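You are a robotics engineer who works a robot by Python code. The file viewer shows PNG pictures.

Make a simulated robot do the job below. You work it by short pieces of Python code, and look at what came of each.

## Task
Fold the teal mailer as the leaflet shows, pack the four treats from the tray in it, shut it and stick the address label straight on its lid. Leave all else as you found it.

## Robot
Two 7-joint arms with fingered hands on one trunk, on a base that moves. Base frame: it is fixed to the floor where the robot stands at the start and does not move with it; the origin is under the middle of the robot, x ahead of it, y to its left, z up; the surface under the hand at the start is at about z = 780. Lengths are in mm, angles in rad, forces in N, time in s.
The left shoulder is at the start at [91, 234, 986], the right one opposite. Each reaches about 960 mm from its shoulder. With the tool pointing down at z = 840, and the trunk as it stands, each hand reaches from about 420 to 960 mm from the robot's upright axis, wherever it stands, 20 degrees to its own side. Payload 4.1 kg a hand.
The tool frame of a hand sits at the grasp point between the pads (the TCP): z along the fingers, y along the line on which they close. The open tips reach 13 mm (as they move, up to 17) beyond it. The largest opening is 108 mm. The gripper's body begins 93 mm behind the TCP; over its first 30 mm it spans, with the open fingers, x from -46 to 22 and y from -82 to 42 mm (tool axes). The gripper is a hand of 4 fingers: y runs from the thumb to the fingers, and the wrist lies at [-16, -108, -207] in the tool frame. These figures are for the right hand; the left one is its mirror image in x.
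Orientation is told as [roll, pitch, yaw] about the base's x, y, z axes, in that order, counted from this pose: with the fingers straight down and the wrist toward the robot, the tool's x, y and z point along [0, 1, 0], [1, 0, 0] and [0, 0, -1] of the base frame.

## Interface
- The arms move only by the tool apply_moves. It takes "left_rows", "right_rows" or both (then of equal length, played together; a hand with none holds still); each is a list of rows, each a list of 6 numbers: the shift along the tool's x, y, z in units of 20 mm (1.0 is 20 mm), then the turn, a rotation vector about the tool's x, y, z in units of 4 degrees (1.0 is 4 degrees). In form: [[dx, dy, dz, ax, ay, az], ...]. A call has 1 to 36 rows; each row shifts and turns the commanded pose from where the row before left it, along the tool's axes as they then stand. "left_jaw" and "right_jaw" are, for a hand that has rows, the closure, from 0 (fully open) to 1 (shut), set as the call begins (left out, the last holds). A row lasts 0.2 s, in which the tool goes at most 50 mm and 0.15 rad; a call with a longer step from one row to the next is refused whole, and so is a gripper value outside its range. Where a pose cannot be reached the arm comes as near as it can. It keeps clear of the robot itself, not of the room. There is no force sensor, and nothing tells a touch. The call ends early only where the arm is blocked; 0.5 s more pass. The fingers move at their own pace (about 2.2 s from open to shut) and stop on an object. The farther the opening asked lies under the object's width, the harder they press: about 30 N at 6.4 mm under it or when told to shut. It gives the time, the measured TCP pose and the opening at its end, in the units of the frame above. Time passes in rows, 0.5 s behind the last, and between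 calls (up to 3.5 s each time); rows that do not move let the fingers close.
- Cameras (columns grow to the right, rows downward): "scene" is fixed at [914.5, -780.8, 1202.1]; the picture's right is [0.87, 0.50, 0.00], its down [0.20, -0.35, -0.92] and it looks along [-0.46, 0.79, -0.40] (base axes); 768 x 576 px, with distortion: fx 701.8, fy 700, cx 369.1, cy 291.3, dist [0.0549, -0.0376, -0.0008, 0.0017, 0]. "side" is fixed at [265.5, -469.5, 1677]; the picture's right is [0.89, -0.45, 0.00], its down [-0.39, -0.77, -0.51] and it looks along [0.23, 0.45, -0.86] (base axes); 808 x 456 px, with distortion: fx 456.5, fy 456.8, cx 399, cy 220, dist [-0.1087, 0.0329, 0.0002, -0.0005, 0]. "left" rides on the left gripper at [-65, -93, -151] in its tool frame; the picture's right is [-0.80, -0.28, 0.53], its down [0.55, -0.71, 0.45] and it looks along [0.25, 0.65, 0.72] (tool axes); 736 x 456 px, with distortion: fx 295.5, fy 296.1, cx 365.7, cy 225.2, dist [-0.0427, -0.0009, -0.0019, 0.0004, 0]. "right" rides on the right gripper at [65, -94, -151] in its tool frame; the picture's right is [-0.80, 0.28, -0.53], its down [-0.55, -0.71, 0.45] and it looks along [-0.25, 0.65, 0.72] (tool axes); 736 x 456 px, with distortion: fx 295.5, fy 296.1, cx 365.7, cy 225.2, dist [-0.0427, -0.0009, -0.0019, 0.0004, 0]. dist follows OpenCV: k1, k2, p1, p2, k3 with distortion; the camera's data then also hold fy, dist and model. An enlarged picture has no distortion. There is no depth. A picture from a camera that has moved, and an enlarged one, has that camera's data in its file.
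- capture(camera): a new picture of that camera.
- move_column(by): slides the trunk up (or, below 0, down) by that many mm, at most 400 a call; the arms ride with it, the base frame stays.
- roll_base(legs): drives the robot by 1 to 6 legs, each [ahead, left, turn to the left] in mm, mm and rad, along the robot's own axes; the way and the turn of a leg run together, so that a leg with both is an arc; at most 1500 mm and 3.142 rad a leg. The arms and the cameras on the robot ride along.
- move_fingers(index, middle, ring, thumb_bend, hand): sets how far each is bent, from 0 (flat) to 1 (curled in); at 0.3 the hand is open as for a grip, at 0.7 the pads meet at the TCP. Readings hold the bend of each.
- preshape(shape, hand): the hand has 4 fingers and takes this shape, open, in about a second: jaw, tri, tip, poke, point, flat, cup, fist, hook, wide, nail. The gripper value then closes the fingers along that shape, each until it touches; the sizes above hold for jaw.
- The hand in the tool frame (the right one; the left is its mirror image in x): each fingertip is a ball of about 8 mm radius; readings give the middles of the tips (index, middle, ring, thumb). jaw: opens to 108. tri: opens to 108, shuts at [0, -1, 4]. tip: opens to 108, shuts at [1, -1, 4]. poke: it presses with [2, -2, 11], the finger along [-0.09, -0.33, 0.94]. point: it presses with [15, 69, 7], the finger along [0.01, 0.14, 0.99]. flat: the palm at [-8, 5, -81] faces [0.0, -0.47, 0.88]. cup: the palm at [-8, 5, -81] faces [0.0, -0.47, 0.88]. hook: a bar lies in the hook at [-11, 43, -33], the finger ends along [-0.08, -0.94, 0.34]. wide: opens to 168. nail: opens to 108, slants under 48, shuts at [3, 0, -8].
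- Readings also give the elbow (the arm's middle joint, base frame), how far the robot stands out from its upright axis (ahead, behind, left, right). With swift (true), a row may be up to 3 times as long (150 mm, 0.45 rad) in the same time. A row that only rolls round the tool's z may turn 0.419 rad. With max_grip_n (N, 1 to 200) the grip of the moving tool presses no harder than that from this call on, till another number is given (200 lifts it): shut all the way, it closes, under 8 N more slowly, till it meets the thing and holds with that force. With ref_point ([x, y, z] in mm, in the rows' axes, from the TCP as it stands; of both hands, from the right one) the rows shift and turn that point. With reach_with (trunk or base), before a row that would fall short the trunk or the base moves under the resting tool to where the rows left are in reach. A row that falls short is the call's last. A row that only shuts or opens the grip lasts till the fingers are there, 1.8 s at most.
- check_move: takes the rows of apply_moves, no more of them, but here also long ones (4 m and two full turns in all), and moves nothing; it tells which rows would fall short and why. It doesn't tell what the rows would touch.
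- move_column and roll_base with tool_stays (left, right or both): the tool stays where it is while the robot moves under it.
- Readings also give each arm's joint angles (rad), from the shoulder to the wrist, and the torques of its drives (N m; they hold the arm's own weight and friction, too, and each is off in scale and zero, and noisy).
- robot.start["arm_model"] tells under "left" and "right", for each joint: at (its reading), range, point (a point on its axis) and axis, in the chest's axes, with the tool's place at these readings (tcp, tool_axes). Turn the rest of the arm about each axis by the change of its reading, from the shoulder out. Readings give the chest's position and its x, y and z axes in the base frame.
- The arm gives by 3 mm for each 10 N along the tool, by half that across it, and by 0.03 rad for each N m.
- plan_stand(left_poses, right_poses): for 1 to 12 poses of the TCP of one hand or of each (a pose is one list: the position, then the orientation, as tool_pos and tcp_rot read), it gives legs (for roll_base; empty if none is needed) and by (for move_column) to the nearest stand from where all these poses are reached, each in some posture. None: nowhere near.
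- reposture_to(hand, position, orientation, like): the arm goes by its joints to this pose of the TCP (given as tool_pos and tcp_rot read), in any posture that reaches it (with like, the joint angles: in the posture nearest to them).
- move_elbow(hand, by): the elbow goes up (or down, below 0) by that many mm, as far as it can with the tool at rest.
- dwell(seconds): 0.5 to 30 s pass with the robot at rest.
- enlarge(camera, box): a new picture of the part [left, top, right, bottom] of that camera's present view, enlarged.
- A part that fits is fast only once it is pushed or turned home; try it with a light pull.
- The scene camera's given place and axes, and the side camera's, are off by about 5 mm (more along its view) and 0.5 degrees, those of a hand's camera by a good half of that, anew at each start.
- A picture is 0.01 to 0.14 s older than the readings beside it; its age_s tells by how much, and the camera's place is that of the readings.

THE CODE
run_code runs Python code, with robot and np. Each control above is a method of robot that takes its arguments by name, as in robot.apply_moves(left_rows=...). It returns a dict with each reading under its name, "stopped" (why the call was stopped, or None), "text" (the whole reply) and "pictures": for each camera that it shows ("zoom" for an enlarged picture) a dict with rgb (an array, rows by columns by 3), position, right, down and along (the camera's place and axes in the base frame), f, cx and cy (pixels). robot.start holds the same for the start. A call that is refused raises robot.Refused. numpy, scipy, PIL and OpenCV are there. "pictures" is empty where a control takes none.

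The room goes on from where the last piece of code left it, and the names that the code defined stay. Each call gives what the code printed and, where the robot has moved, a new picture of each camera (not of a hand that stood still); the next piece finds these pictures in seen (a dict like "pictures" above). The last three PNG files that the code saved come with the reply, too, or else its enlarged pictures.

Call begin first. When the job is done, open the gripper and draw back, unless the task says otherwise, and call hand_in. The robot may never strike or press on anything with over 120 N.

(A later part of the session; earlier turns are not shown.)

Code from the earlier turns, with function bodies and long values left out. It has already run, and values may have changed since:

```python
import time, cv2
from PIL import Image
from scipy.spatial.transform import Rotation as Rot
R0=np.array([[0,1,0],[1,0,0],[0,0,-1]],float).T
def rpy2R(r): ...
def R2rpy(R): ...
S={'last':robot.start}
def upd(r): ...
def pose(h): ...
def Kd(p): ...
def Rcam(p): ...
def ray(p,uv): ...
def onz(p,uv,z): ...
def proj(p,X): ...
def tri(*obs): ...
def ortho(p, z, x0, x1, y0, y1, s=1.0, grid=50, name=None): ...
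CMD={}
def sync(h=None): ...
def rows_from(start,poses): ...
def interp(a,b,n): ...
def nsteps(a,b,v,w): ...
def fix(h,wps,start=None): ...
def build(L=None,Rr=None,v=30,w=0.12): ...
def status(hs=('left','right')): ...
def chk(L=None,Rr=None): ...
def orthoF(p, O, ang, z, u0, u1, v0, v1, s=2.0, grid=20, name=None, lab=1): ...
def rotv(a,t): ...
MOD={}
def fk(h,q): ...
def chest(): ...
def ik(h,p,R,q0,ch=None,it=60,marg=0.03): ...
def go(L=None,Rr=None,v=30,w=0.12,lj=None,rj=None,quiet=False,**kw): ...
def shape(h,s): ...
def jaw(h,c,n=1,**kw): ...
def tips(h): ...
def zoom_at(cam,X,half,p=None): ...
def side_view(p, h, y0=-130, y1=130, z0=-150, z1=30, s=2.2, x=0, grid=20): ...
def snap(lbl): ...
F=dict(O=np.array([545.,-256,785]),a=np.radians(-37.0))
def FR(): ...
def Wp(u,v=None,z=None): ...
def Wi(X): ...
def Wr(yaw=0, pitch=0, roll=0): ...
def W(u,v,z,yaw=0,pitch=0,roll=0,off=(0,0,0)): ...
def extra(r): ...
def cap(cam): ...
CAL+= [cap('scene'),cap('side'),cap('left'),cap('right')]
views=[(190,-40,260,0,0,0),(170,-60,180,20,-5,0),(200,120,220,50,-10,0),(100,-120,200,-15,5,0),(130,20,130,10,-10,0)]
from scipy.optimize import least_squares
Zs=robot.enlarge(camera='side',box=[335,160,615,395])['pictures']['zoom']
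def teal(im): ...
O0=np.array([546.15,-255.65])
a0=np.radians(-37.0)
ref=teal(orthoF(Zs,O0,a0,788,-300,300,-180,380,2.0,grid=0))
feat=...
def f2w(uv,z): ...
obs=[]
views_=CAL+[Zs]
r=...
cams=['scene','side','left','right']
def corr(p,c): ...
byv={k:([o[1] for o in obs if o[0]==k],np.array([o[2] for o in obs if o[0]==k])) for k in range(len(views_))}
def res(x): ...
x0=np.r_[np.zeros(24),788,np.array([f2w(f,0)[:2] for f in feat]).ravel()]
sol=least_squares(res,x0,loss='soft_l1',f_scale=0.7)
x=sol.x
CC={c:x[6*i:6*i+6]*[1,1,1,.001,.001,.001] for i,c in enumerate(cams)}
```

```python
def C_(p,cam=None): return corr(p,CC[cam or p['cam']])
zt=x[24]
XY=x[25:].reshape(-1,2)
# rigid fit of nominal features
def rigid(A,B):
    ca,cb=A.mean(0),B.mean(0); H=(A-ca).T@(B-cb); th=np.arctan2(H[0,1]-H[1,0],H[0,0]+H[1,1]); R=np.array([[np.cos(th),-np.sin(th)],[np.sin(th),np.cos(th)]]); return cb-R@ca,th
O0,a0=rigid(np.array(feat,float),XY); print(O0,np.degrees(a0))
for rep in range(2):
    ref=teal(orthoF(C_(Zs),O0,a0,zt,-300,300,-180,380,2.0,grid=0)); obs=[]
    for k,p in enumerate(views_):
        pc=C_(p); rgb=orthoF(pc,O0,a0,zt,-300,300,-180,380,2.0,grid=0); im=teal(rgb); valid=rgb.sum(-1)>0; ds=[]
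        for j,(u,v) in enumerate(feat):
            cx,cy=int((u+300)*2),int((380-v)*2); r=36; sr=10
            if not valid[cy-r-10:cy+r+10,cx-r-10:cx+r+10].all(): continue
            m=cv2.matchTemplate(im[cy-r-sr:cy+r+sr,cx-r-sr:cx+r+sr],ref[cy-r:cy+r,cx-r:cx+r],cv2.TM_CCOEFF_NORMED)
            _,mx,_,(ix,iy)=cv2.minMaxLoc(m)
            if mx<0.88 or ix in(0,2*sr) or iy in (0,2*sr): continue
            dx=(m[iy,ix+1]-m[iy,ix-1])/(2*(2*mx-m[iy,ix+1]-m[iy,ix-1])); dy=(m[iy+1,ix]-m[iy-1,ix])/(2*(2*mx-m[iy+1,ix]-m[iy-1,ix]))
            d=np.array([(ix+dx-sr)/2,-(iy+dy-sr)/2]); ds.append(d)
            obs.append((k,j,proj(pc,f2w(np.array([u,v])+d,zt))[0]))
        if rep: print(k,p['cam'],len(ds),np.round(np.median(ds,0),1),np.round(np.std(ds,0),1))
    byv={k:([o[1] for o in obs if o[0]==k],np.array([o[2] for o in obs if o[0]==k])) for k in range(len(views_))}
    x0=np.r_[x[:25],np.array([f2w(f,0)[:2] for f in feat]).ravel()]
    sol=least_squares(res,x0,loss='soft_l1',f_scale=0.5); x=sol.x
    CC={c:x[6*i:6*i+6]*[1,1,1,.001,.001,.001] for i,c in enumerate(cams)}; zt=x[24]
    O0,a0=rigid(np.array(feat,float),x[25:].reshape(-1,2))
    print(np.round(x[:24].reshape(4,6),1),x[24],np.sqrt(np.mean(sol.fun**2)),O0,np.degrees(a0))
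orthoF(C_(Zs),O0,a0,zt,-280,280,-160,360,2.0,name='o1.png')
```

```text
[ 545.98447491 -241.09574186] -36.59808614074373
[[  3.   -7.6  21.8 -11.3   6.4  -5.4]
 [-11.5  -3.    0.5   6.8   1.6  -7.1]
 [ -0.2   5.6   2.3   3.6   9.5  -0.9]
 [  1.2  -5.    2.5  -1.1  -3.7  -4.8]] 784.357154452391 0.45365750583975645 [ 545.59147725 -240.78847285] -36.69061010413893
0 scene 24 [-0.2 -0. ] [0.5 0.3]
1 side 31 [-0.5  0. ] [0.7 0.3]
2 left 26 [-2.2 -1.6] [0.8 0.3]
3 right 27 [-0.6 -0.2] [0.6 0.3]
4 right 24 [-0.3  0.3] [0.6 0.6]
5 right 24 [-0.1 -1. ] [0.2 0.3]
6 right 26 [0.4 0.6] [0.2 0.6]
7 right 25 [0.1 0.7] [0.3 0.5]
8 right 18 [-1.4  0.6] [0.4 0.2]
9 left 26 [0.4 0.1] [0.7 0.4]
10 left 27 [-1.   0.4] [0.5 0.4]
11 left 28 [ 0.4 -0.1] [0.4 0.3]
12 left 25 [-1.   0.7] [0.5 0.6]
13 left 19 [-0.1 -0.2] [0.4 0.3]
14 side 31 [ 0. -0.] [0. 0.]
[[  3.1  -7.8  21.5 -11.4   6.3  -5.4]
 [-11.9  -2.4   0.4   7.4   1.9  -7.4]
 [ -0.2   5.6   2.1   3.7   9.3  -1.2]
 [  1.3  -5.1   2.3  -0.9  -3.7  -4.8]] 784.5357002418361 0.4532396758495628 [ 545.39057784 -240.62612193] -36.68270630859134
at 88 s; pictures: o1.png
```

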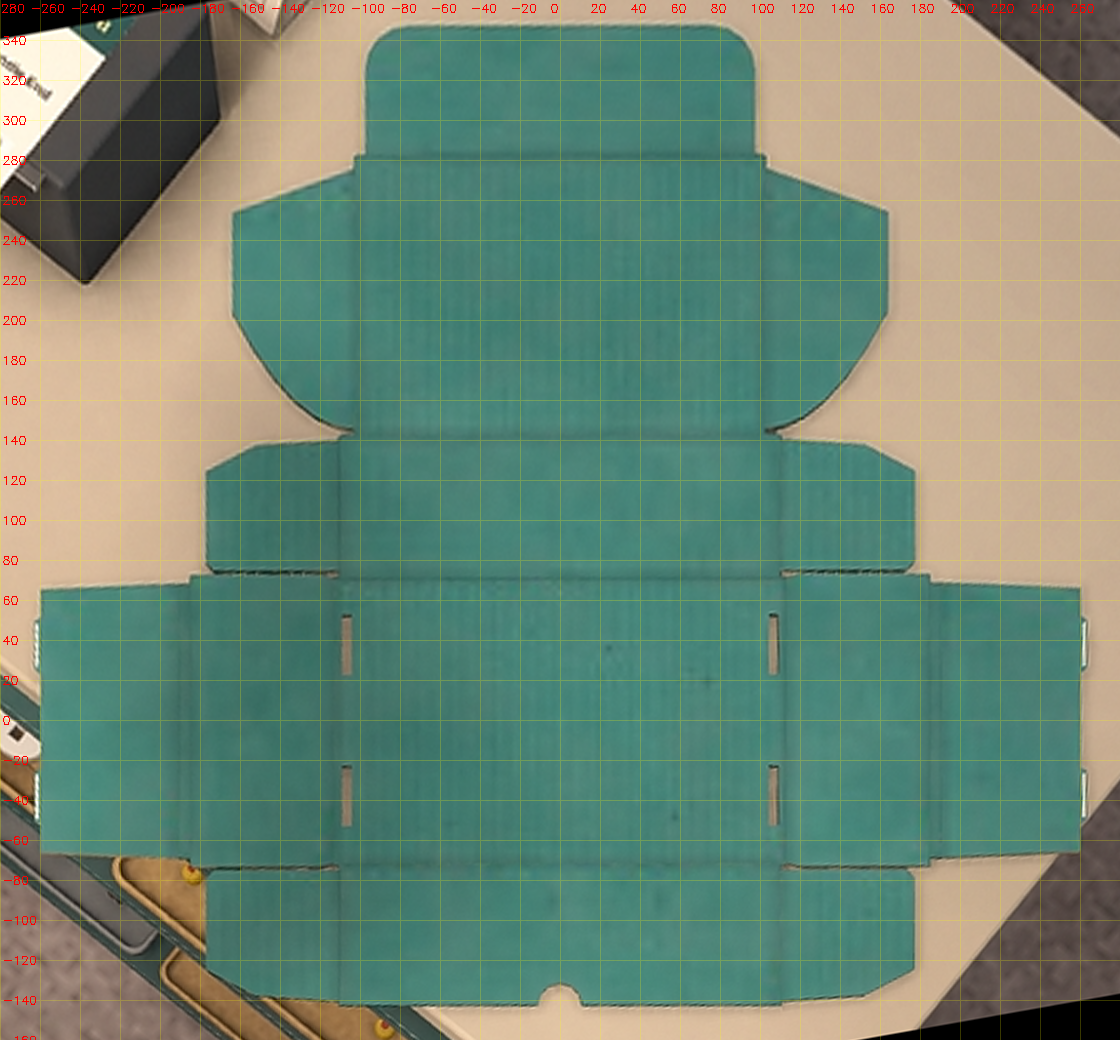

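```python
F['O']=np.array([O0[0],O0[1],781.]); F['a']=a0
ps=C_(CAL[1]); 
TAB=[Wi(onz(ps,uv,781)) for uv in [(505,455),(672,267),(224,134)]]; print(np.round(TAB))
def cap(cam):
    p=robot.capture(camera=cam)['pictures'][cam]; p['cam']=cam; return C_(p)
def zoom(cam,box):
    p=robot.enlarge(camera=cam,box=[int(b) for b in box])['pictures']['zoom']; p['cam']=cam; q=C_(p); return q
def SEEN(cam,sn=None):
    p=dict((sn or seen)[cam]); p['cam']=cam; return C_(p)
FIX={'scene':C_(CAL[0]),'side':C_(CAL[1])}
def zat(cam,uvz,half,p=None):
    p=p or (FIX[cam] if cam in FIX else cap(cam)); X=Wp(uvz)
    c=proj(p,X)[0]; dist=(X-p['position'])@p['along']; r=half/dist*p['f']
    H,W_=p['rgb'].shape[:2]; rx=r*W_/H
    return zoom(cam,[max(0,c[0]-rx),max(0,c[1]-r),min(W_,c[0]+rx),min(H,c[1]+r)])
def mir(P_): return [(-u,v) for u,v in P_]
earF=[(110.5,-75),(173,-75),(177,-79),(177,-124),(152,-138),(110.5,-141)]
earB=[(u,-v) for u,v in earF]
dust=[(102,145),(115,147),(130,157),(147,177),(164,203),(164,254),(102,276)]
outer=[(113,-72.5),(184,-72.5),(184,72.5),(113,72.5)]
spine=[(184,-69),(191,-69),(191,69),(184,69)]
inner=[(191,-69),(260,-66),(260,-49),(263,-49),(263,-25),(260,-25),(260,25),(263,25),(263,50),(260,50),(260,66),(191,69)]
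PAN={'base':(None,None,None,[(-113,-71),(113,-71),(113,71),(-113,71)]),
 'F':('base',(0,-71),(-1,0),[(-110.5,-71),(110.5,-71),(110.5,-142.5),(10,-142.5),(7,-135),(0,-132),(-7,-135),(-10,-142.5),(-110.5,-142.5)]),
 'B':('base',(0,71),(1,0),[(-110.5,71),(110.5,71),(110.5,143),(-110.5,143)]),
 'FR':('F',(110.5,0),(0,-1),earF),'FL':('F',(-110.5,0),(0,1),mir(earF)),
 'BR':('B',(110.5,0),(0,-1),earB),'BL':('B',(-110.5,0),(0,1),mir(earB)),
 'lid':('B',(0,143),(1,0),[(-102,143),(102,143),(102,282),(-102,282)]),
 'DR':('lid',(102,0),(0,-1),dust),'DL':('lid',(-102,0),(0,1),mir(dust)),
 'T':('lid',(0,282),(1,0),[(-97.5,282),(97.5,282),(97.5,328),(92,341),(80,346),(-80,346),(-92,341),(-97.5,328)]),
 'R1':('base',(113,0),(0,-1),outer),'R2':('R1',(184,0),(0,-1),spine),'R3':('R2',(191,0),(0,-1),inner),
 'L1':('base',(-113,0),(0,1),mir(outer)),'L2':('L1',(-184,0),(0,1),mir(spine)),'L3':('L2',(-191,0),(0,1),mir(inner))}
ST={k:0. for k in PAN if k!='base'}; ST.update(u=0.,v=0.,yaw=0.)
def panT(st):
    T={'base':(Rot.from_euler('z',st['yaw'],degrees=True).as_matrix(),np.array([st['u'],st['v'],1.5]))}
    for k,(par,pt,ax,_) in PAN.items():
        if par is None: continue
        R,t=T[par]; Ri=rotv(np.array([ax[0],ax[1],0.]),np.radians(st[k])); p=np.array([pt[0],pt[1],0.])
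        T[k]=(R@Ri,t+R@(p-Ri@p))
    return T
def ppt(k,u,v,n=0,st=None):
    R,t=panT(st or ST)[k]; return R@np.array([u,v,n])+t
def overlay(p,st=None,name=None,only=None,pts=None,scale=1):
    st=st or ST; im=np.ascontiguousarray(p['rgb']).copy(); T=panT(st)
    if scale!=1: im=cv2.resize(im,None,fx=scale,fy=scale,interpolation=cv2.INTER_CUBIC)
    for k,(par,pt,ax,poly) in PAN.items():
        if only is not None and k not in only: continue
        R,t=T[k]; Q=np.array([(u,v,0) for u,v in poly+poly[:1]],float)
        Q=np.vstack([np.linspace(Q[i],Q[i+1],6) for i in range(len(Q)-1)]); X=Wp(Q@R.T+t)
        Xc=(X-p['position'])@Rcam(p); ok=(Xc[:,2]>20)&(np.hypot(Xc[:,0],Xc[:,1])<1.7*Xc[:,2]); uv=(proj(p,X)+.5)*scale-.5
        for i in range(len(uv)-1):
            if ok[i] and ok[i+1]: cv2.line(im,tuple(int(a) for a in uv[i]*16),tuple(int(a) for a in uv[i+1]*16),(255,60,60),1,cv2.LINE_AA,4)
    if pts is not None:
        for q in (proj(p,Wp(np.array(pts)))+.5)*scale-.5: cv2.circle(im,tuple(int(a) for a in q),3,(255,255,0),-1)
    if name: Image.fromarray(im).save(name)
    return im
def wt(h): return Wi(tips(h))
def st2(h):
    r=S['last']; p,R=pose(h)
    print(h,'tcp',np.round(Wi(p),1),'err',np.round(Wi(p)-Wi(CMD[h][0]),1),'tips',np.round(wt(h),1).tolist(),'w',r[h+'_grip_width'],'q',np.round(r[h+'_joint angles'],2))
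shape('right','jaw'); jaw('right',0)
go(Rr=[W(100,0,150,60),W(25,20,40,90)],quiet=True); st2('right')
for z in (22,19,17,16,15,14,13,12,11):
    go(Rr=[W(25,20,z,90)],v=10,quiet=True); r=S['last']
    print(z,np.round(Wi(pose('right')[0]),1),np.round(wt('right')[:,2],1),r['right_fingertips'],r['right_joint torques'])
```

```text
[[  85. -273.    0.]
 [ 437.  165.    0.]
 [-686.  355.    0.]]
right tcp [26.3 20.8 41.2] err [1.3 0.8 1.2] tips [[-33.1, 13.2, 37.4], [-35.4, 31.2, 36.5], [-35.6, 48.8, 41.0], [87.4, 27.3, 39.4]] w 105.1 q [ 1.22  0.6  -1.08  1.37  1.73 -1.1  -0.7 ]
22 [25.1 19.6 21. ] [17.2 16.3 20.8 19.2] [[8.1, 59.4, 3.7], [-9.9, 61.8, 4.6], [-27.5, 62.2, 0.0], [-7.1, -61.0, 1.9]] [24.49, 5.7, 8.52, 2.49, -0.49, 0.42, -0.01]
19 [24.3 20.3 19.1] [15.3 14.4 18.9 17.3] [[8.1, 59.4, 3.7], [-9.9, 61.8, 4.6], [-27.5, 62.2, 0.0], [-7.1, -61.0, 1.9]] [24.69, 5.11, 8.76, 2.84, -0.57, 0.46, 0.02]
17 [24.9 20.5 17.6] [13.8 12.9 17.4 15.8] [[8.1, 59.4, 3.7], [-9.9, 61.8, 4.6], [-27.5, 62.2, 0.0], [-7.1, -61.0, 1.9]] [24.98, 5.21, 8.36, 2.67, -0.52, 0.45, 0.02]
16 [25.3 20.8 16. ] [12.2 11.3 15.8 14.2] [[8.1, 59.4, 3.7], [-9.9, 61.8, 4.6], [-27.5, 62.2, 0.0], [-7.1, -61.0, 1.9]] [24.63, 5.16, 8.03, 2.58, -0.59, 0.32, 0.03]
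15 [25.2 19.6 14.6] [10.8  9.9 14.5 12.8] [[8.1, 59.4, 3.7], [-9.9, 61.8, 4.6], [-27.5, 62.2, 0.0], [-7.1, -61.0, 1.9]] [22.56, 5.4, 8.78, 2.53, -0.84, 0.22, 0.05]
14 [25.3 20.  14.4] [10.8 10.6 14.4 12.4] [[8.1, 59.4, 3.7], [-9.2, 61.1, 3.8], [-27.5, 62.2, 0.0], [-7.1, -61.0, 1.9]] [23.29, 5.59, 8.0, 1.31, -0.54, 0.3, -0.07]
13 [26.4 20.  13.4] [ 9.9  9.3 13.6 11.2] [[8.1, 59.4, 3.7], [-10.5, 60.1, 4.3], [-27.5, 62.2, 0.0], [-7.1, -61.0, 1.9]] [22.03, 5.91, 7.65, 2.46, -0.53, 0.19, 0.05]
12 [26.1 19.7 13.7] [10.4  9.8 14.  11.4] [[8.1, 59.4, 3.7], [-10.5, 60.1, 4.3], [-27.5, 62.2, 0.0], [-7.1, -61.0, 1.9]] [22.53, 5.5, 7.28, 1.8, -0.61, 0.28, 0.02]
11 [26.8 19.8 13.3] [10.1  9.6 13.9 10.9] [[8.1, 59.4, 3.7], [-9.8, 62.3, 4.2], [-27.5, 62.2, 0.0], [-7.1, -61.0, 1.9]] [21.01, 4.25, 6.54, 2.16, -0.43, 0.08, 0.01]
at 98 s; pictures: scene, right, side
```

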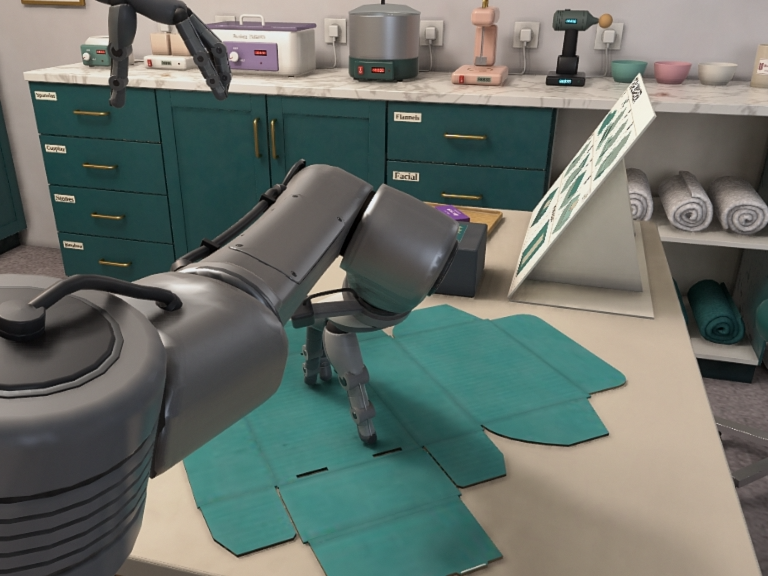

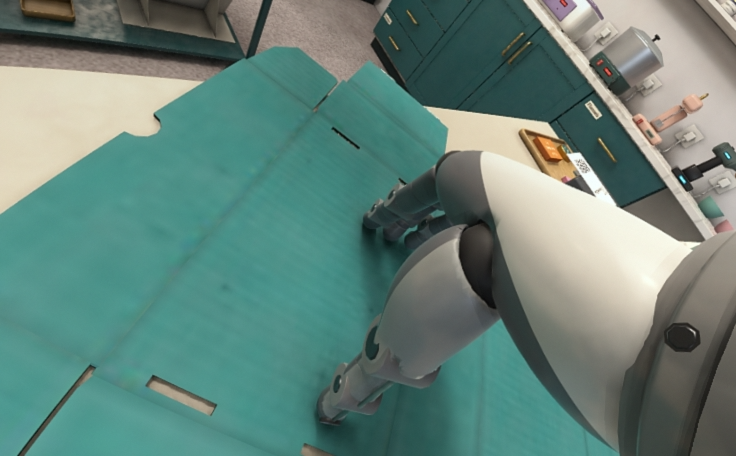

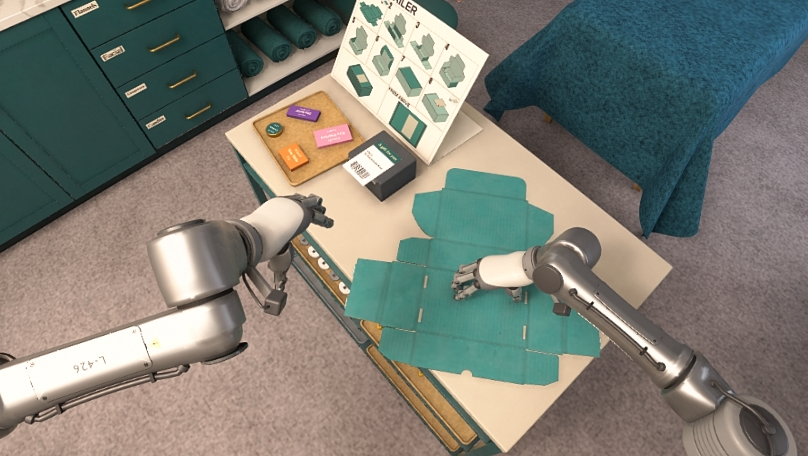

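```python
go(Rr=[W(40,-45,11.5,90)],v=6,quiet=True); st2('right')
ST.update(u=15,v=-65)
overlay(zat('side',(15,30,0),260),name='o1.png')
```

```text
right tcp [ 39.7 -44.4  13.8] err [-0.3  0.6  2.3] tips [[-19.8, -52.1, 10.8], [-21.2, -34.4, 11.5], [-22.3, -16.5, 14.8], [100.7, -37.8, 11.2]] w 104.9 q [ 1.12  0.73 -1.12  1.68  1.63 -0.99 -0.56]
at 101 s; pictures: scene, right, side, o1.png
```

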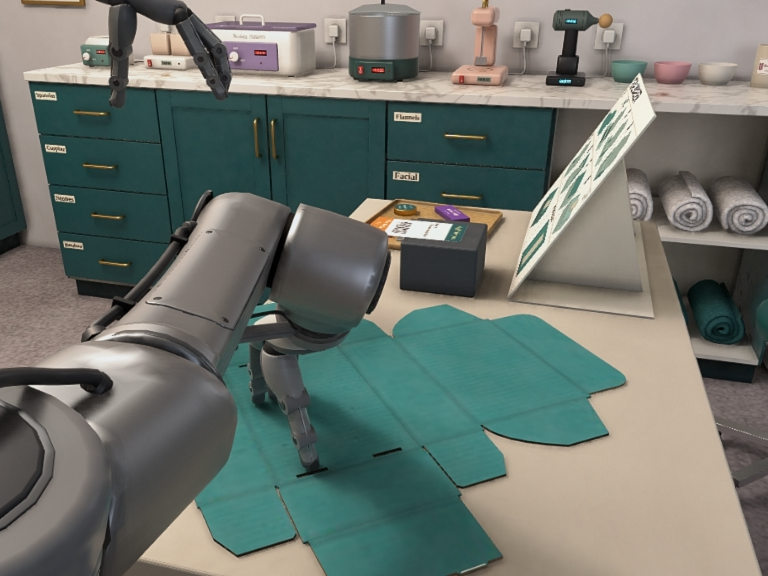

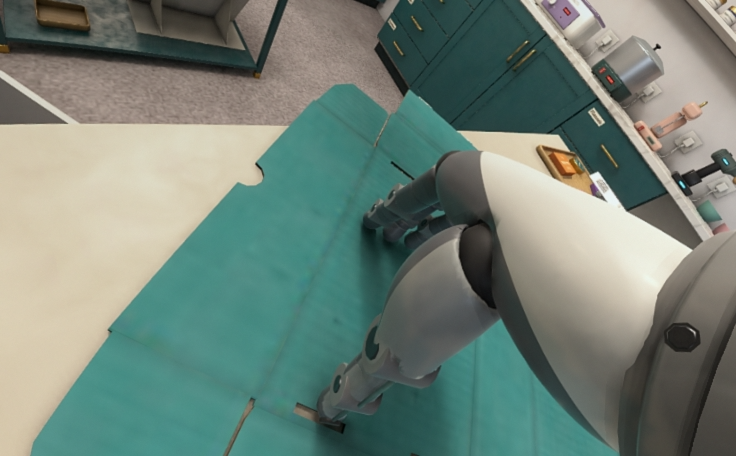

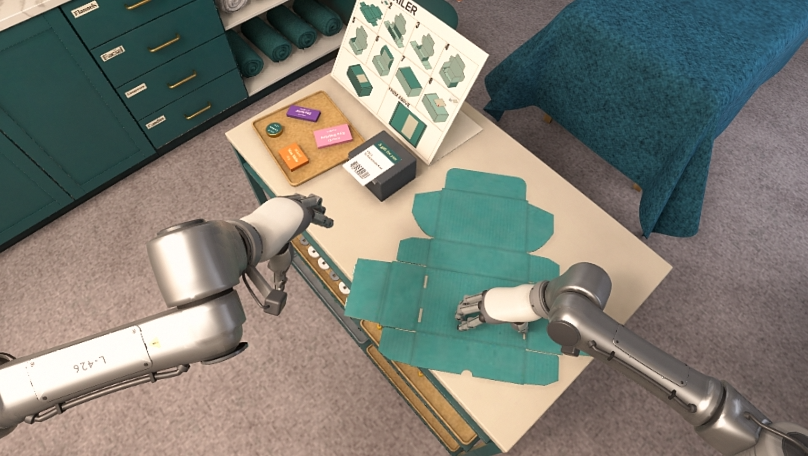

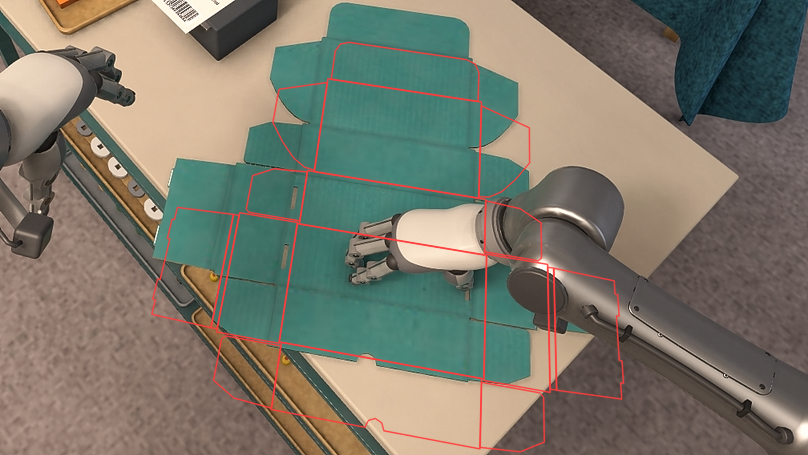

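```python
ST.update(u=0,v=0)
go(Rr=[W(40,-45,30,90),W(5,10,30,90),W(5,10,18,90)],quiet=True); go(Rr=[W(5,10,10.5,90)],v=5,quiet=True); st2('right')
shape('left','point'); upd(robot.dwell(seconds=1.0)); print(S['last']['left_fingertips'])
IL=np.array(S['last']['left_fingertips'][0])
def arcF(th,r,n=9.5,u=-95): 
    t=np.radians(th); return (u,-71-r*np.cos(t)-n*np.sin(t),1.5+r*np.sin(t)-n*np.cos(t))
pre=[W(-150,-190,150,-20,40,off=IL),W(-105,-175,20,-15,60,off=IL),W(-99,-165,-14,-15,60,off=IL)]
path=[W(-99,-139,-14,-15,60,off=IL),W(-98,-138,4,-15,60,off=IL)]+[W(*arcF(t,r),-15,p,off=IL) for t,r,p in [(20,61,58),(35,58,52),(50,56,46),(70,55,40),(90,55,35)]]
print(chk(L=pre+path)['text'])
q=S['last']['left_joint angles']
for s in build(L=pre+path)['left']:
    q,e,a,pts=ik('left',*s,q)
    if abs(Wi(s[0]+s[1]@IL)[2]+14)<1: print(np.round(q,2),round(e,1),np.round(Wi(pts[3:])).tolist())
```

```text
right tcp [ 6.   8.6 14.1] err [ 1.  -1.4  3.6] tips [[-53.5, 0.6, 10.9], [-55.4, 18.7, 10.3], [-56.2, 36.2, 14.8], [67.0, 15.6, 11.7]] w 104.5 q [ 1.19  0.57 -1.11  1.39  1.69 -1.04 -0.69]
[[-13.7, 63.1, 3.8], [11.2, -8.3, -60.6], [27.5, -10.2, -67.7], [-11.7, 33.9, -27.5]]
left hand would fall short: row 1, 2 (row 1: joint 3, 4 at its end (1 is at the shoulder); short by 141.0 mm and 0.332 rad; another posture of the arm reaches the last pose; with reach_with the robot looks for a place from which the rows are in reach)
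left fingertips at the last pose, as now bent (base frame): [[422.0, -250.0, 839.0], [332.0, -289.0, 850.0], [318.0, -280.0, 855.0], [388.0, -274.0, 847.0]]
[ 1.    0.64 -2.38  1.84 -0.97 -1.93  2.45] 0.0 [[-403.0, -287.0, 171.0], [-360.0, -307.0, 71.0], [-197.0, -416.0, -57.0], [-183.0, -364.0, -50.0]]
[ 1.05  0.64 -2.39  1.81 -0.92 -1.89  2.5 ] 0.0 [[-398.0, -277.0, 184.0], [-357.0, -291.0, 82.0], [-197.0, -390.0, -57.0], [-183.0, -338.0, -50.0]]
at 106 s; pictures: scene, right, left, side
```

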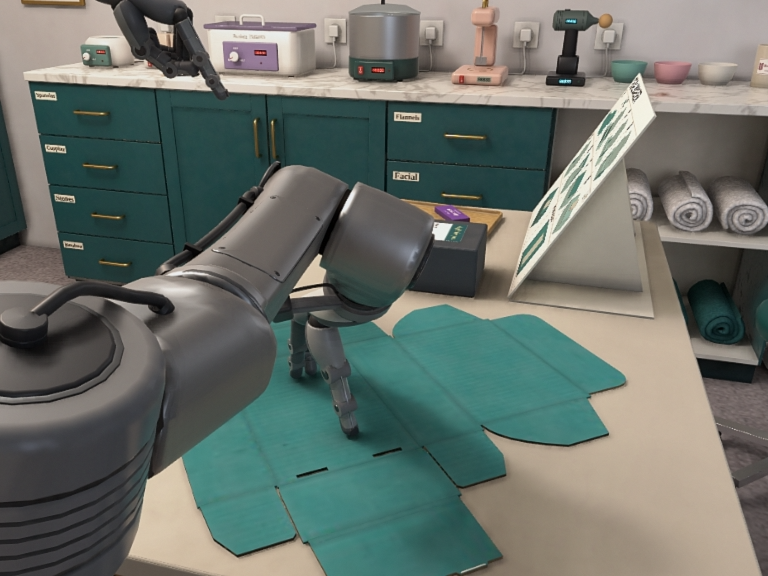

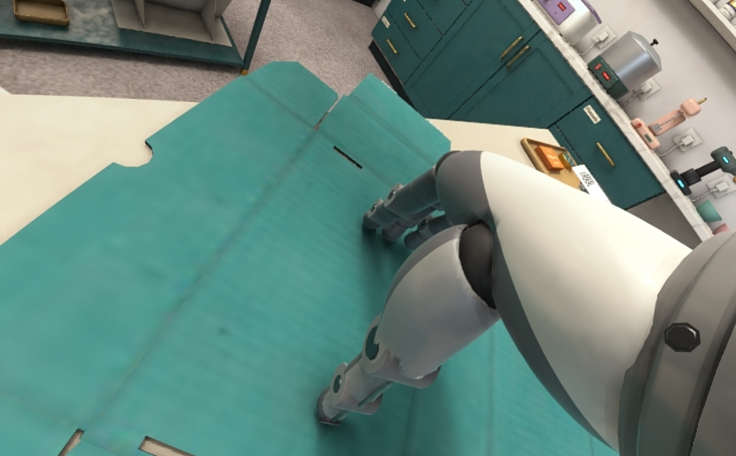

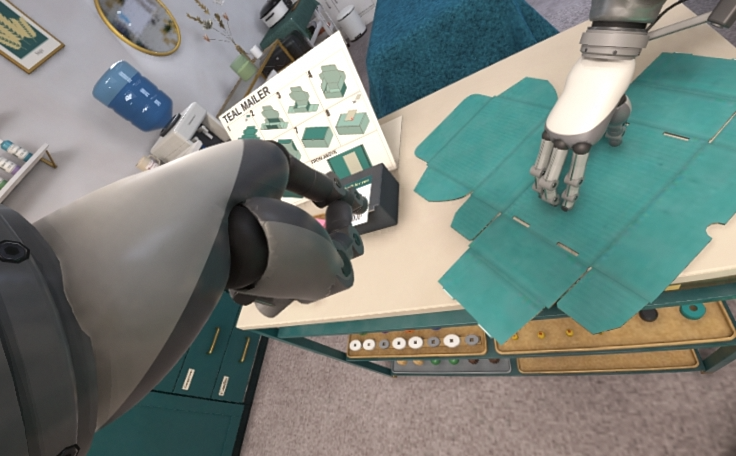

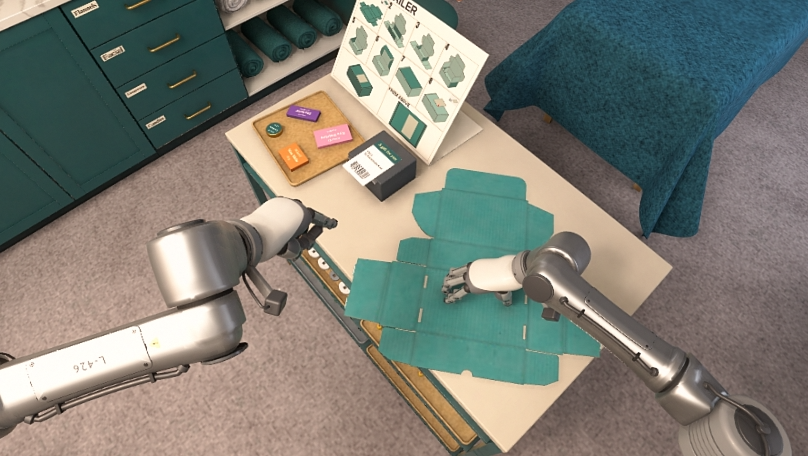

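```python
def sim(h,wps,show=False,q=None):
    q=np.array(S['last'][h+'_joint angles'] if q is None else q); worst=0; mm=9
    for s in build(**{'L' if h=='left' else 'Rr':wps})[h]:
        q,e,a,pts=ik(h,*s,q,it=25); worst=max(worst,e+a*200); rng=MOD[h]['rng']; mm=min(mm,np.min(np.minimum(q-rng[:,0],rng[:,1]-q)))
    return round(float(worst),1),round(float(mm),2),np.round(q,2).tolist(),np.round(Wi(pts[3:])).tolist()
for yaw in (-30,-45,-60):
    for pit in (30,40,50):
        wp=[W(-200,-100,150,yaw,20,off=IL),W(-125,-165,20,yaw,pit,off=IL),W(-118,-160,-14,yaw,pit,off=IL)]
        print(yaw,pit,sim('left',wp),chk(L=wp)['text'].split('\n')[0][:110])
```

```text
-30 30 (0.0, 0.05, [0.16, 1.03, -1.04, 2.21, -0.59, -0.62, 1.4], [[-555.0, -536.0, 123.0], [-474.0, -480.0, 74.0], [-271.0, -365.0, 83.0], [-245.0, -321.0, 61.0]]) every row is in reach
-30 40 (0.1, 0.05, [-0.08, 0.85, -0.77, 2.06, -0.93, -0.34, 1.53], [[-516.0, -607.0, 66.0], [-451.0, -532.0, 18.0], [-277.0, -376.0, 37.0], [-250.0, -330.0, 25.0]]) every row is in reach
-30 50 (0.1, 0.05, [-0.31, 0.36, -0.32, 1.89, -1.17, 0.21, 1.4], [[-367.0, -701.0, -15.0], [-342.0, -601.0, -55.0], [-280.0, -380.0, -10.0], [-252.0, -333.0, -13.0]]) every row is in reach
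-45 30 (0.1, 0.13, [0.1, 1.04, -0.86, 2.18, -0.08, -0.29, 0.85], [[-560.0, -550.0, 127.0], [-488.0, -480.0, 82.0], [-319.0, -318.0, 83.0], [-283.0, -283.0, 61.0]]) every row is in reach
-45 40 (0.1, 0.13, [-0.05, 0.89, -0.71, 2.07, -0.15, -0.07, 0.76], [[-527.0, -597.0, 77.0], [-465.0, -517.0, 33.0], [-328.0, -328.0, 37.0], [-290.0, -290.0, 25.0]]) every row is in reach
-45 50 (0.1, 0.13, [-0.13, 0.73, -0.61, 1.94, -0.18, 0.17, 0.66], [[-485.0, -627.0, 39.0], [-435.0, -541.0, -8.0], [-331.0, -331.0, -10.0], [-292.0, -292.0, -13.0]]) every row is in reach
-60 30 (0.1, 0.21, [0.33, 1.19, -1.0, 2.17, 0.81, -0.12, 0.08], [[-581.0, -493.0, 190.0], [-510.0, -424.0, 141.0], [-353.0, -261.0, 83.0], [-309.0, -236.0, 61.0]]) every row is in reach
-60 40 (0.1, 0.21, [0.15, 1.05, -0.64, 2.12, 1.84, -0.25, -0.97], [[-563.0, -529.0, 138.0], [-502.0, -442.0, 109.0], [-364.0, -267.0, 37.0], [-318.0, -241.0, 25.0]]) every row is in reach
-60 50 (0.0, 0.21, [0.01, 0.83, -0.38, 1.97, 2.18, -0.49, -1.43], [[-518.0, -568.0, 70.0], [-480.0, -466.0, 50.0], [-368.0, -270.0, -10.0], [-321.0, -242.0, -13.0]]) every row is in reach
at 106 s; pictures: scene, side
```

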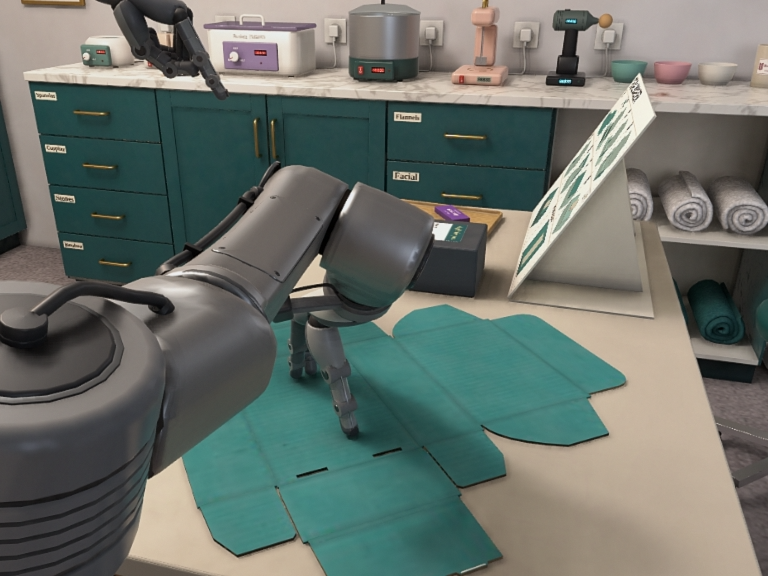

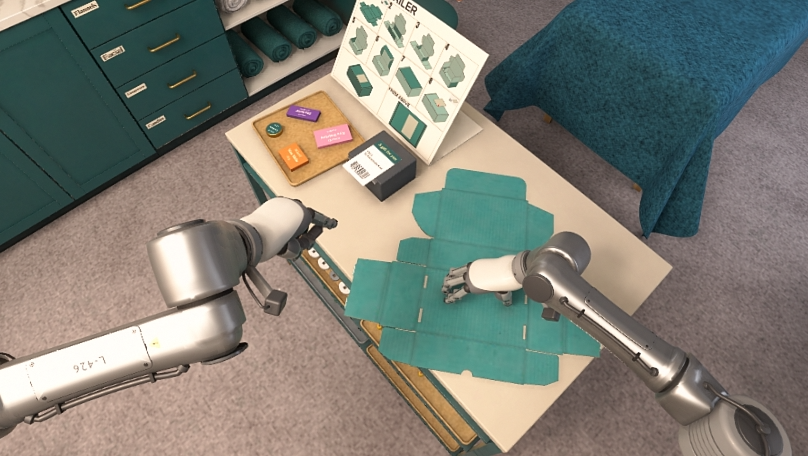

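```python
go(L=[W(-200,-100,150,-30,20,off=IL),W(-115,-170,25,-30,42,off=IL),W(-110,-163,-14,-30,42,off=IL)],quiet=True); st2('left')
IL=np.array(S['last']['left_fingertips'][0]); print(IL)
overlay(zat('side',(-90,-130,0),110),name='o1.png',pts=wt('left'))
```

```text
left tcp [-144.4 -196.8  -54.5] err [ 2.2  2.1 -1.1] tips [[-107.7, -161.1, -15.0], [-177.8, -231.5, -15.1], [-194.9, -228.6, -11.1], [-131.0, -196.9, -11.4]] w 0.1 q [-0.09  0.8  -0.74  2.02 -1.06 -0.3   1.62]
[-13.7  63.1   3.8]
at 110 s; pictures: scene, left, side, o1.png
```

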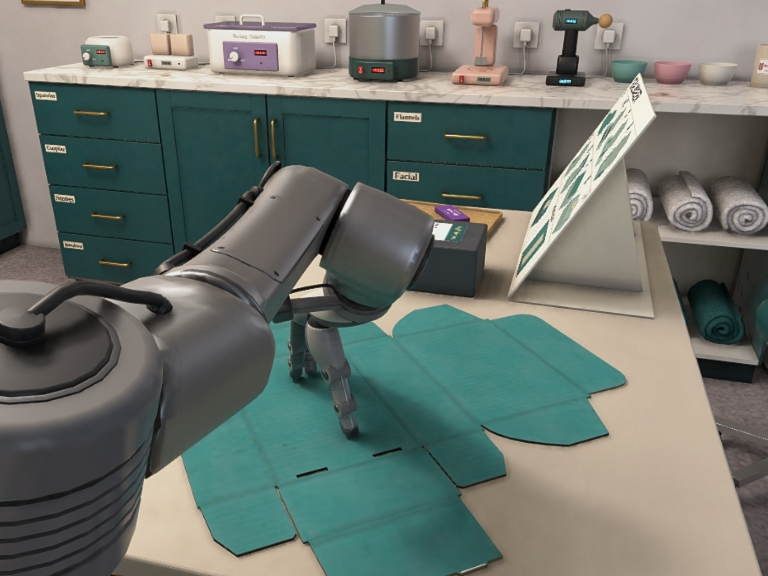

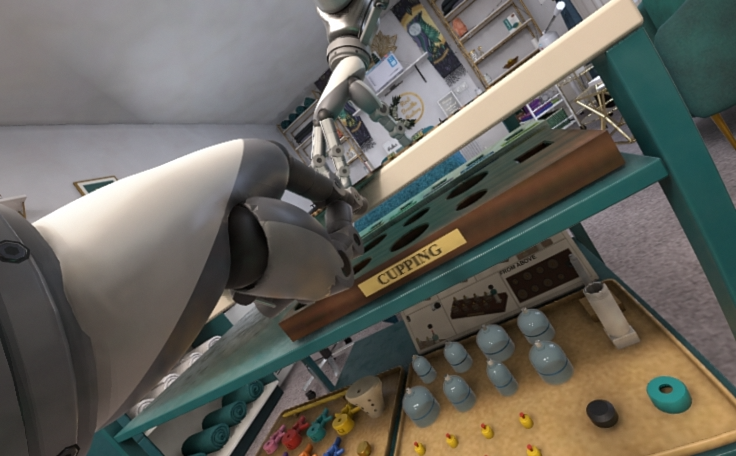

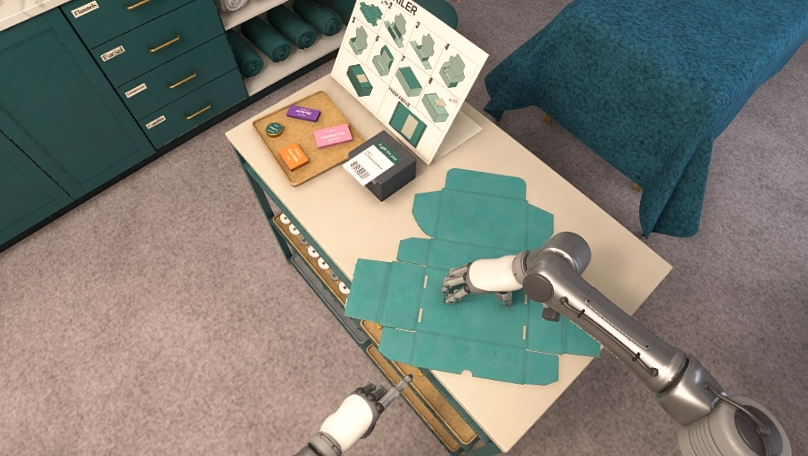

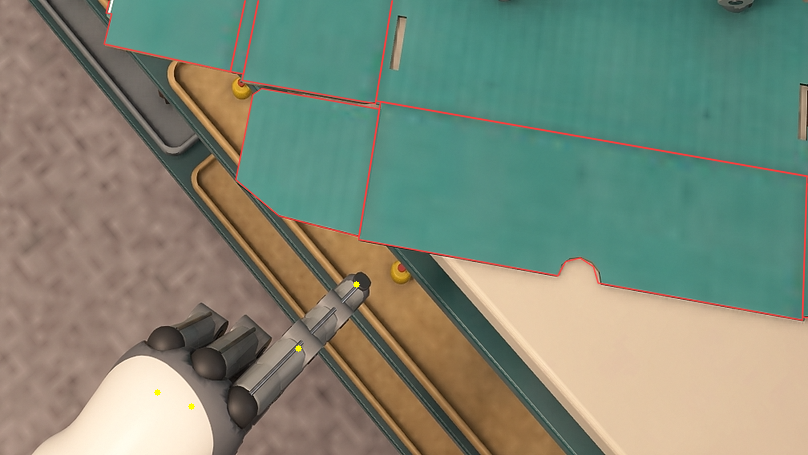

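```python
go(L=[W(-101,-145,-15,-30,42,off=IL),W(-99,-139,-8,-30,42,off=IL),W(-97,-135,6,-30,42,off=IL),W(*arcF(20,60),-30,42,off=IL),W(*arcF(35,57),-30,40,off=IL),W(*arcF(50,55),-30,38,off=IL)],v=5,quiet=True); st2('left'); st2('right')
ST['F']=50
overlay(zat('side',(0,-50,0),170),name='o1.png',pts=wt('left'))
```

```text
left tcp [-129.8 -153.7    1.7] err [ 3.1 -1.8  0. ] tips [[-89.8, -116.4, 42.1], [-161.7, -185.7, 44.4], [-178.7, -182.5, 48.8], [-115.5, -152.0, 44.9]] w 103.7 q [ 0.24  0.96 -1.    2.17 -0.64 -0.6   1.44]
right tcp [ 6.4 10.4 15.6] err [1.4 0.4 5.1] tips [[-51.4, 3.7, 11.4], [-55.9, 21.5, 11.8], [-55.4, 38.7, 17.2], [67.4, 16.7, 12.4]] w 104.1 q [ 1.19  0.57 -1.1   1.39  1.69 -1.03 -0.69]
at 115 s; pictures: scene, left, side, o1.png
```

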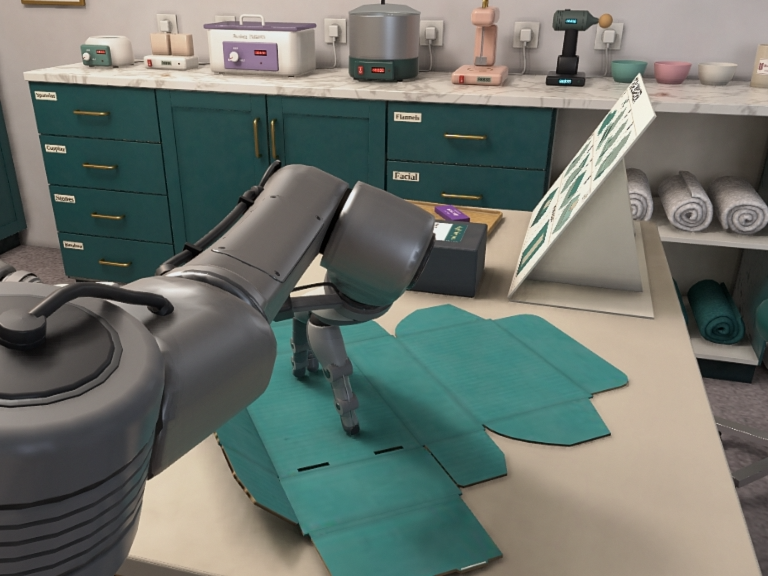

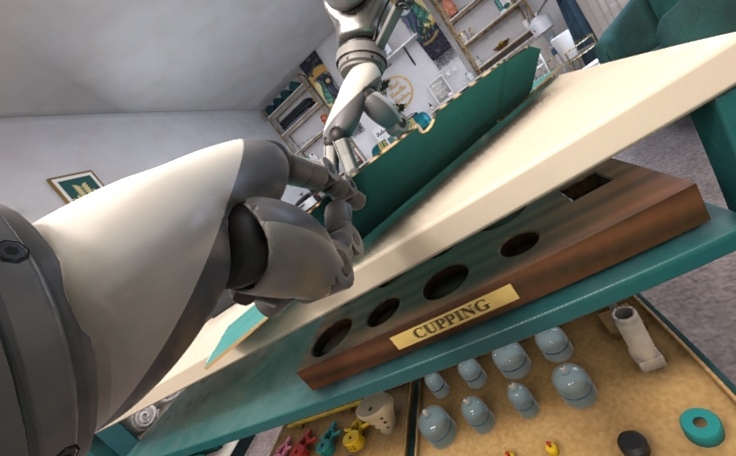

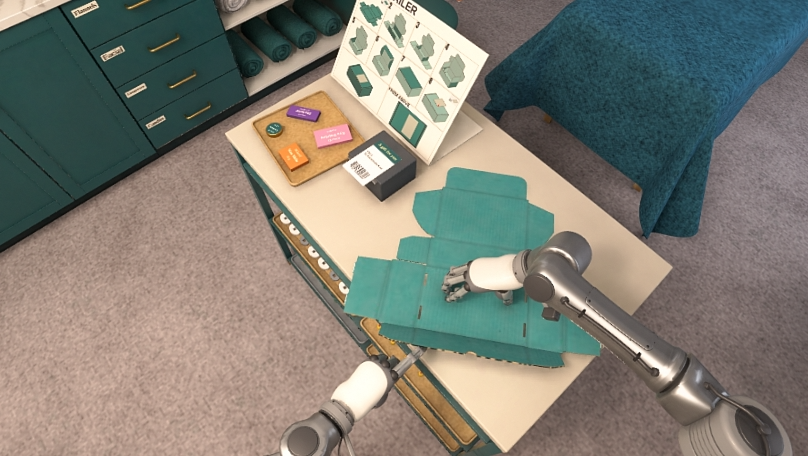

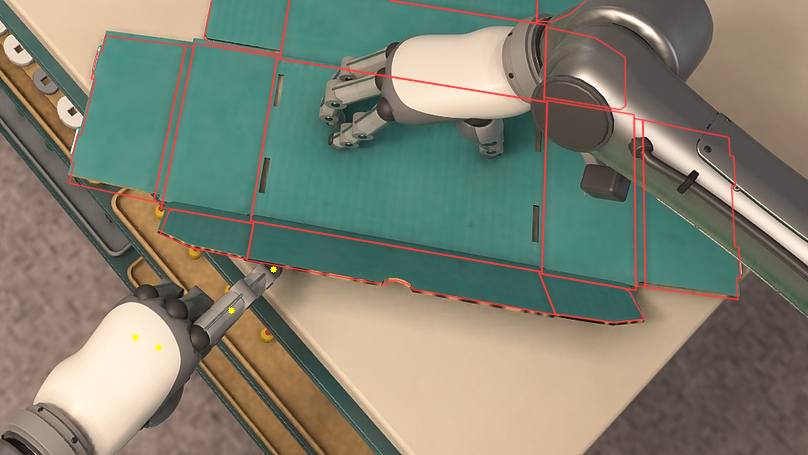

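```python
go(Rr=[W(5,10,8,90)],v=3,quiet=True)
go(L=[W(*arcF(55,55,u=-70),-30,35,off=IL),W(*arcF(65,55,u=-50),-30,32,off=IL),W(*arcF(80,55,u=-50),-30,30,off=IL),W(*arcF(100,55,u=-50),-30,30,off=IL)],v=6,quiet=True); st2('left'); st2('right'); print(S['last']['right_joint torques'])
ST['F']=100
a=overlay(zat('side',(0,-50,0),130),pts=wt('left'))
go(L=[W(*arcF(80,55,u=-50),-30,30,off=IL),W(*arcF(60,55,u=-50),-30,30,off=IL),W(-55,-135,45,-30,30,off=IL)],v=8,quiet=True)
ST['F']=70
b=overlay(zat('side',(0,-50,0),130),pts=wt('left'))
Image.fromarray(np.vstack([a,b])).save('o1.png')
```

```text
left tcp [ -86.6 -114.7   28.9] err [ 3.5 -1.8 -0.2] tips [[-43.9, -72.1, 63.9], [-115.0, -141.5, 77.3], [-131.7, -137.7, 82.6], [-69.1, -108.0, 70.4]] w 103.7 q [ 0.56  0.92 -1.16  2.21 -0.25 -0.85  1.29]
right tcp [ 5.3 10.6 13.1] err [0.3 0.6 5.1] tips [[-56.4, 3.7, 10.4], [-55.8, 21.8, 10.2], [-56.6, 38.8, 14.6], [65.7, 17.5, 10.8]] w 103.2 q [ 1.19  0.56 -1.1   1.38  1.69 -1.03 -0.7 ]
[18.17, 3.4, 3.65, 3.65, 0.02, -0.69, -0.03]
at 122 s; pictures: scene, left, side, o1.png
```

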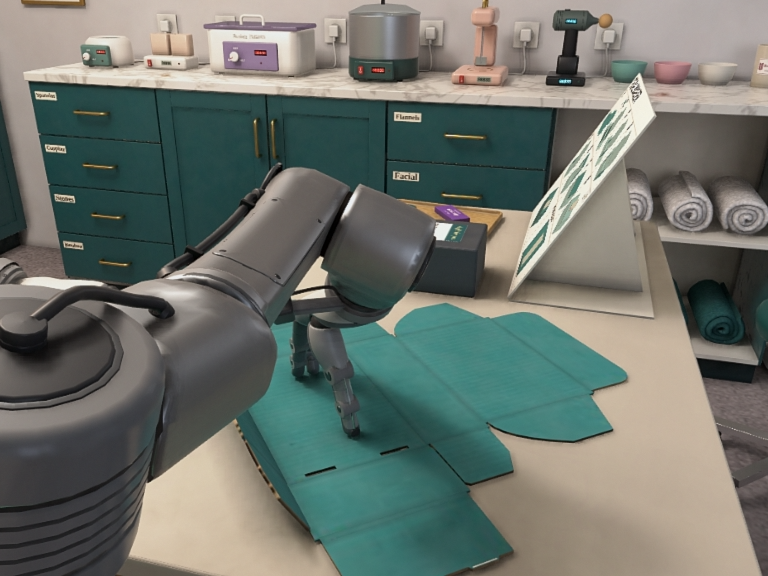

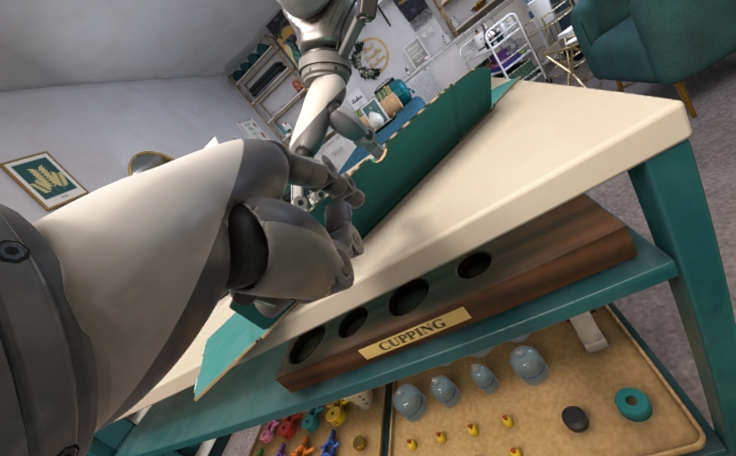

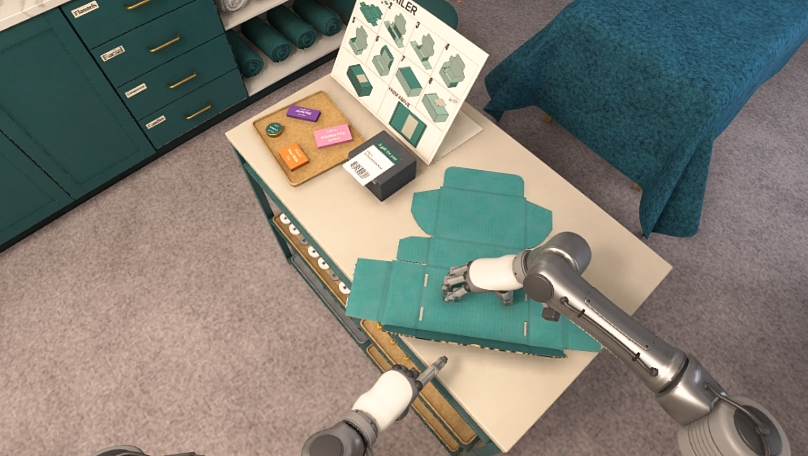

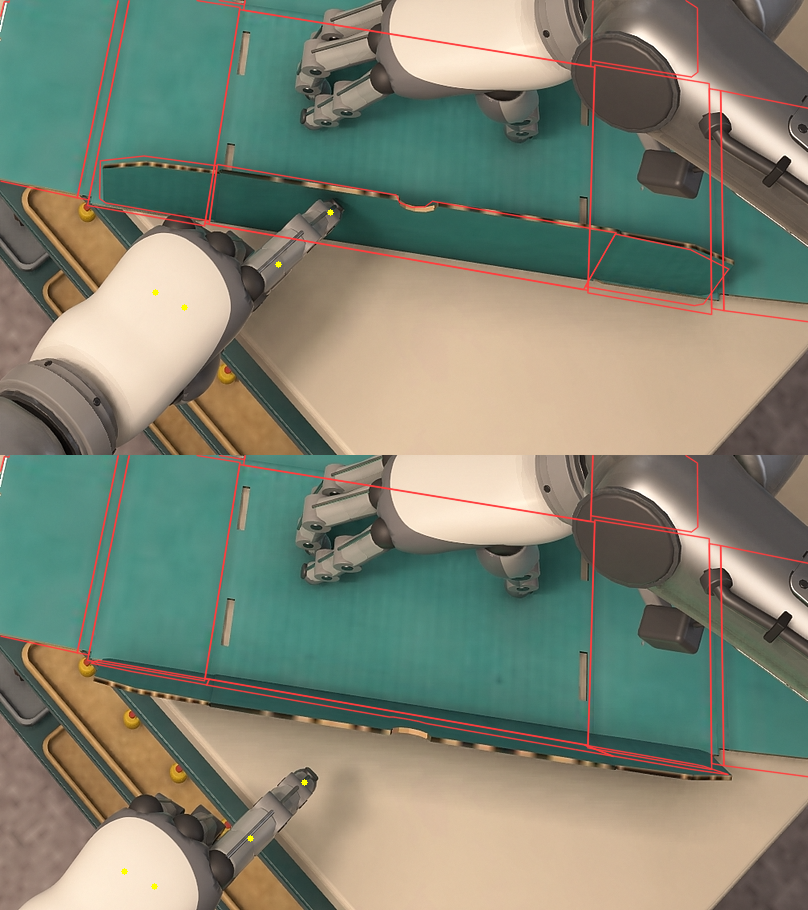

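```python
from scipy import ndimage as ndi
def fitpts(obs,keys,st=None,commit=True):
    st=dict(st or ST)
    def f(x):
        s=dict(st); s.update(zip(keys,x)); T=panT(s); out=[]
        for p,k,uv,px in obs:
            R,t=T[k]; out.append(proj(p,Wp(R@np.array([uv[0],uv[1],uv[2] if len(uv)>2 else 0])+t))[0]-px)
        return np.concatenate(out)
    s=least_squares(f,[st[k] for k in keys],loss='soft_l1',f_scale=2); print({k:round(float(v),1) for k,v in zip(keys,s.x)},'res',np.round(s.fun,1))
    if commit: ST.update({k:float(v) for k,v in zip(keys,s.x)})
def rend(p,st,sc=1.0):
    H,W_=p['rgb'].shape[:2]; m=np.zeros((H,W_),np.uint8); T=panT(st)
    for k,(par,pt,ax,poly) in PAN.items():
        R,t=T[k]; cam=R.T@(Wi(p['position'])-t); n=1.5*np.sign(cam[2])
        Q=np.array([(u,v,n) for u,v in poly+poly[:1]],float)
        if p.get('dist') is not None: Q=np.vstack([np.linspace(Q[i],Q[i+1],4) for i in range(len(Q)-1)])
        uv=proj(p,Wp(Q@R.T+t)); cv2.fillPoly(m,[np.round(uv*16).astype(np.int32)],255,cv2.LINE_AA,4)
    return m.astype('f4')/255
def masks(p):
    f=cv2.GaussianBlur(p['rgb'].astype('f4'),(0,0),0.7); t=np.clip(((f[...,1]-f[...,0])/(f[...,1]+f[...,0]+20)-0.03)/0.12,0,1)
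    tab=(f[...,0]-f[...,2]>22)&(f[...,0]>70)
    ok=ndi.binary_closing((t>0.6)|tab,iterations=2)
    return t,ok
def fitsil(pics,keys,st=None,commit=True,sig=(5,2)):
    st=dict(st or ST); M=[masks(p) for p in pics]; x=np.array([st[k] for k in keys],float)
    for sg in sig:
        s0=dict(st); s0.update(zip(keys,x)); band=[]
        for p,(t,ok) in zip(pics,M):
            r=rend(p,s0)>0.5; band.append((ndi.binary_dilation(r,iterations=int(4*sg))&~ndi.binary_erosion(r,iterations=int(4*sg))))
        def f(x):
            s=dict(st); s.update(zip(keys,x)); out=[]
            for p,(t,ok),b in zip(pics,M,band):
                d=cv2.GaussianBlur(((rend(p,s)-t)*ok).astype('f4'),(0,0),sg); out.append(d[::2,::2][b[::2,::2]])
            return np.concatenate(out)
        for it in range(6):
            r0=f(x); J=np.array([(f(x+e)-f(x-e))/(2*np.abs(e).sum()) for e in np.diag([0.3 if k=='yaw' else 1.0 for k in keys])]).T
            w=1/(1+(r0/0.35)**2); dx=-np.linalg.solve(J.T@(J*w[:,None])+1e-2*np.eye(len(x)),J.T@(r0*w)); x=x+np.clip(dx,-6,6)
            if np.abs(dx).max()<0.05: break
    print({k:round(float(v),1) for k,v in zip(keys,x)})
    if commit: ST.update({k:float(v) for k,v in zip(keys,x)})
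ST['F']=57
za=zat('side',(0,80,0),270); zb=cap('scene')
fitsil([za,zb],['u','v','yaw','F'])
overlay(za,name='o1.png'); overlay(zb,name='o2.png');
```

```text
{'u': 0.4, 'v': 5.3, 'yaw': 1.2, 'F': 60.6}
at 122 s; pictures: o1.png, o2.png
```

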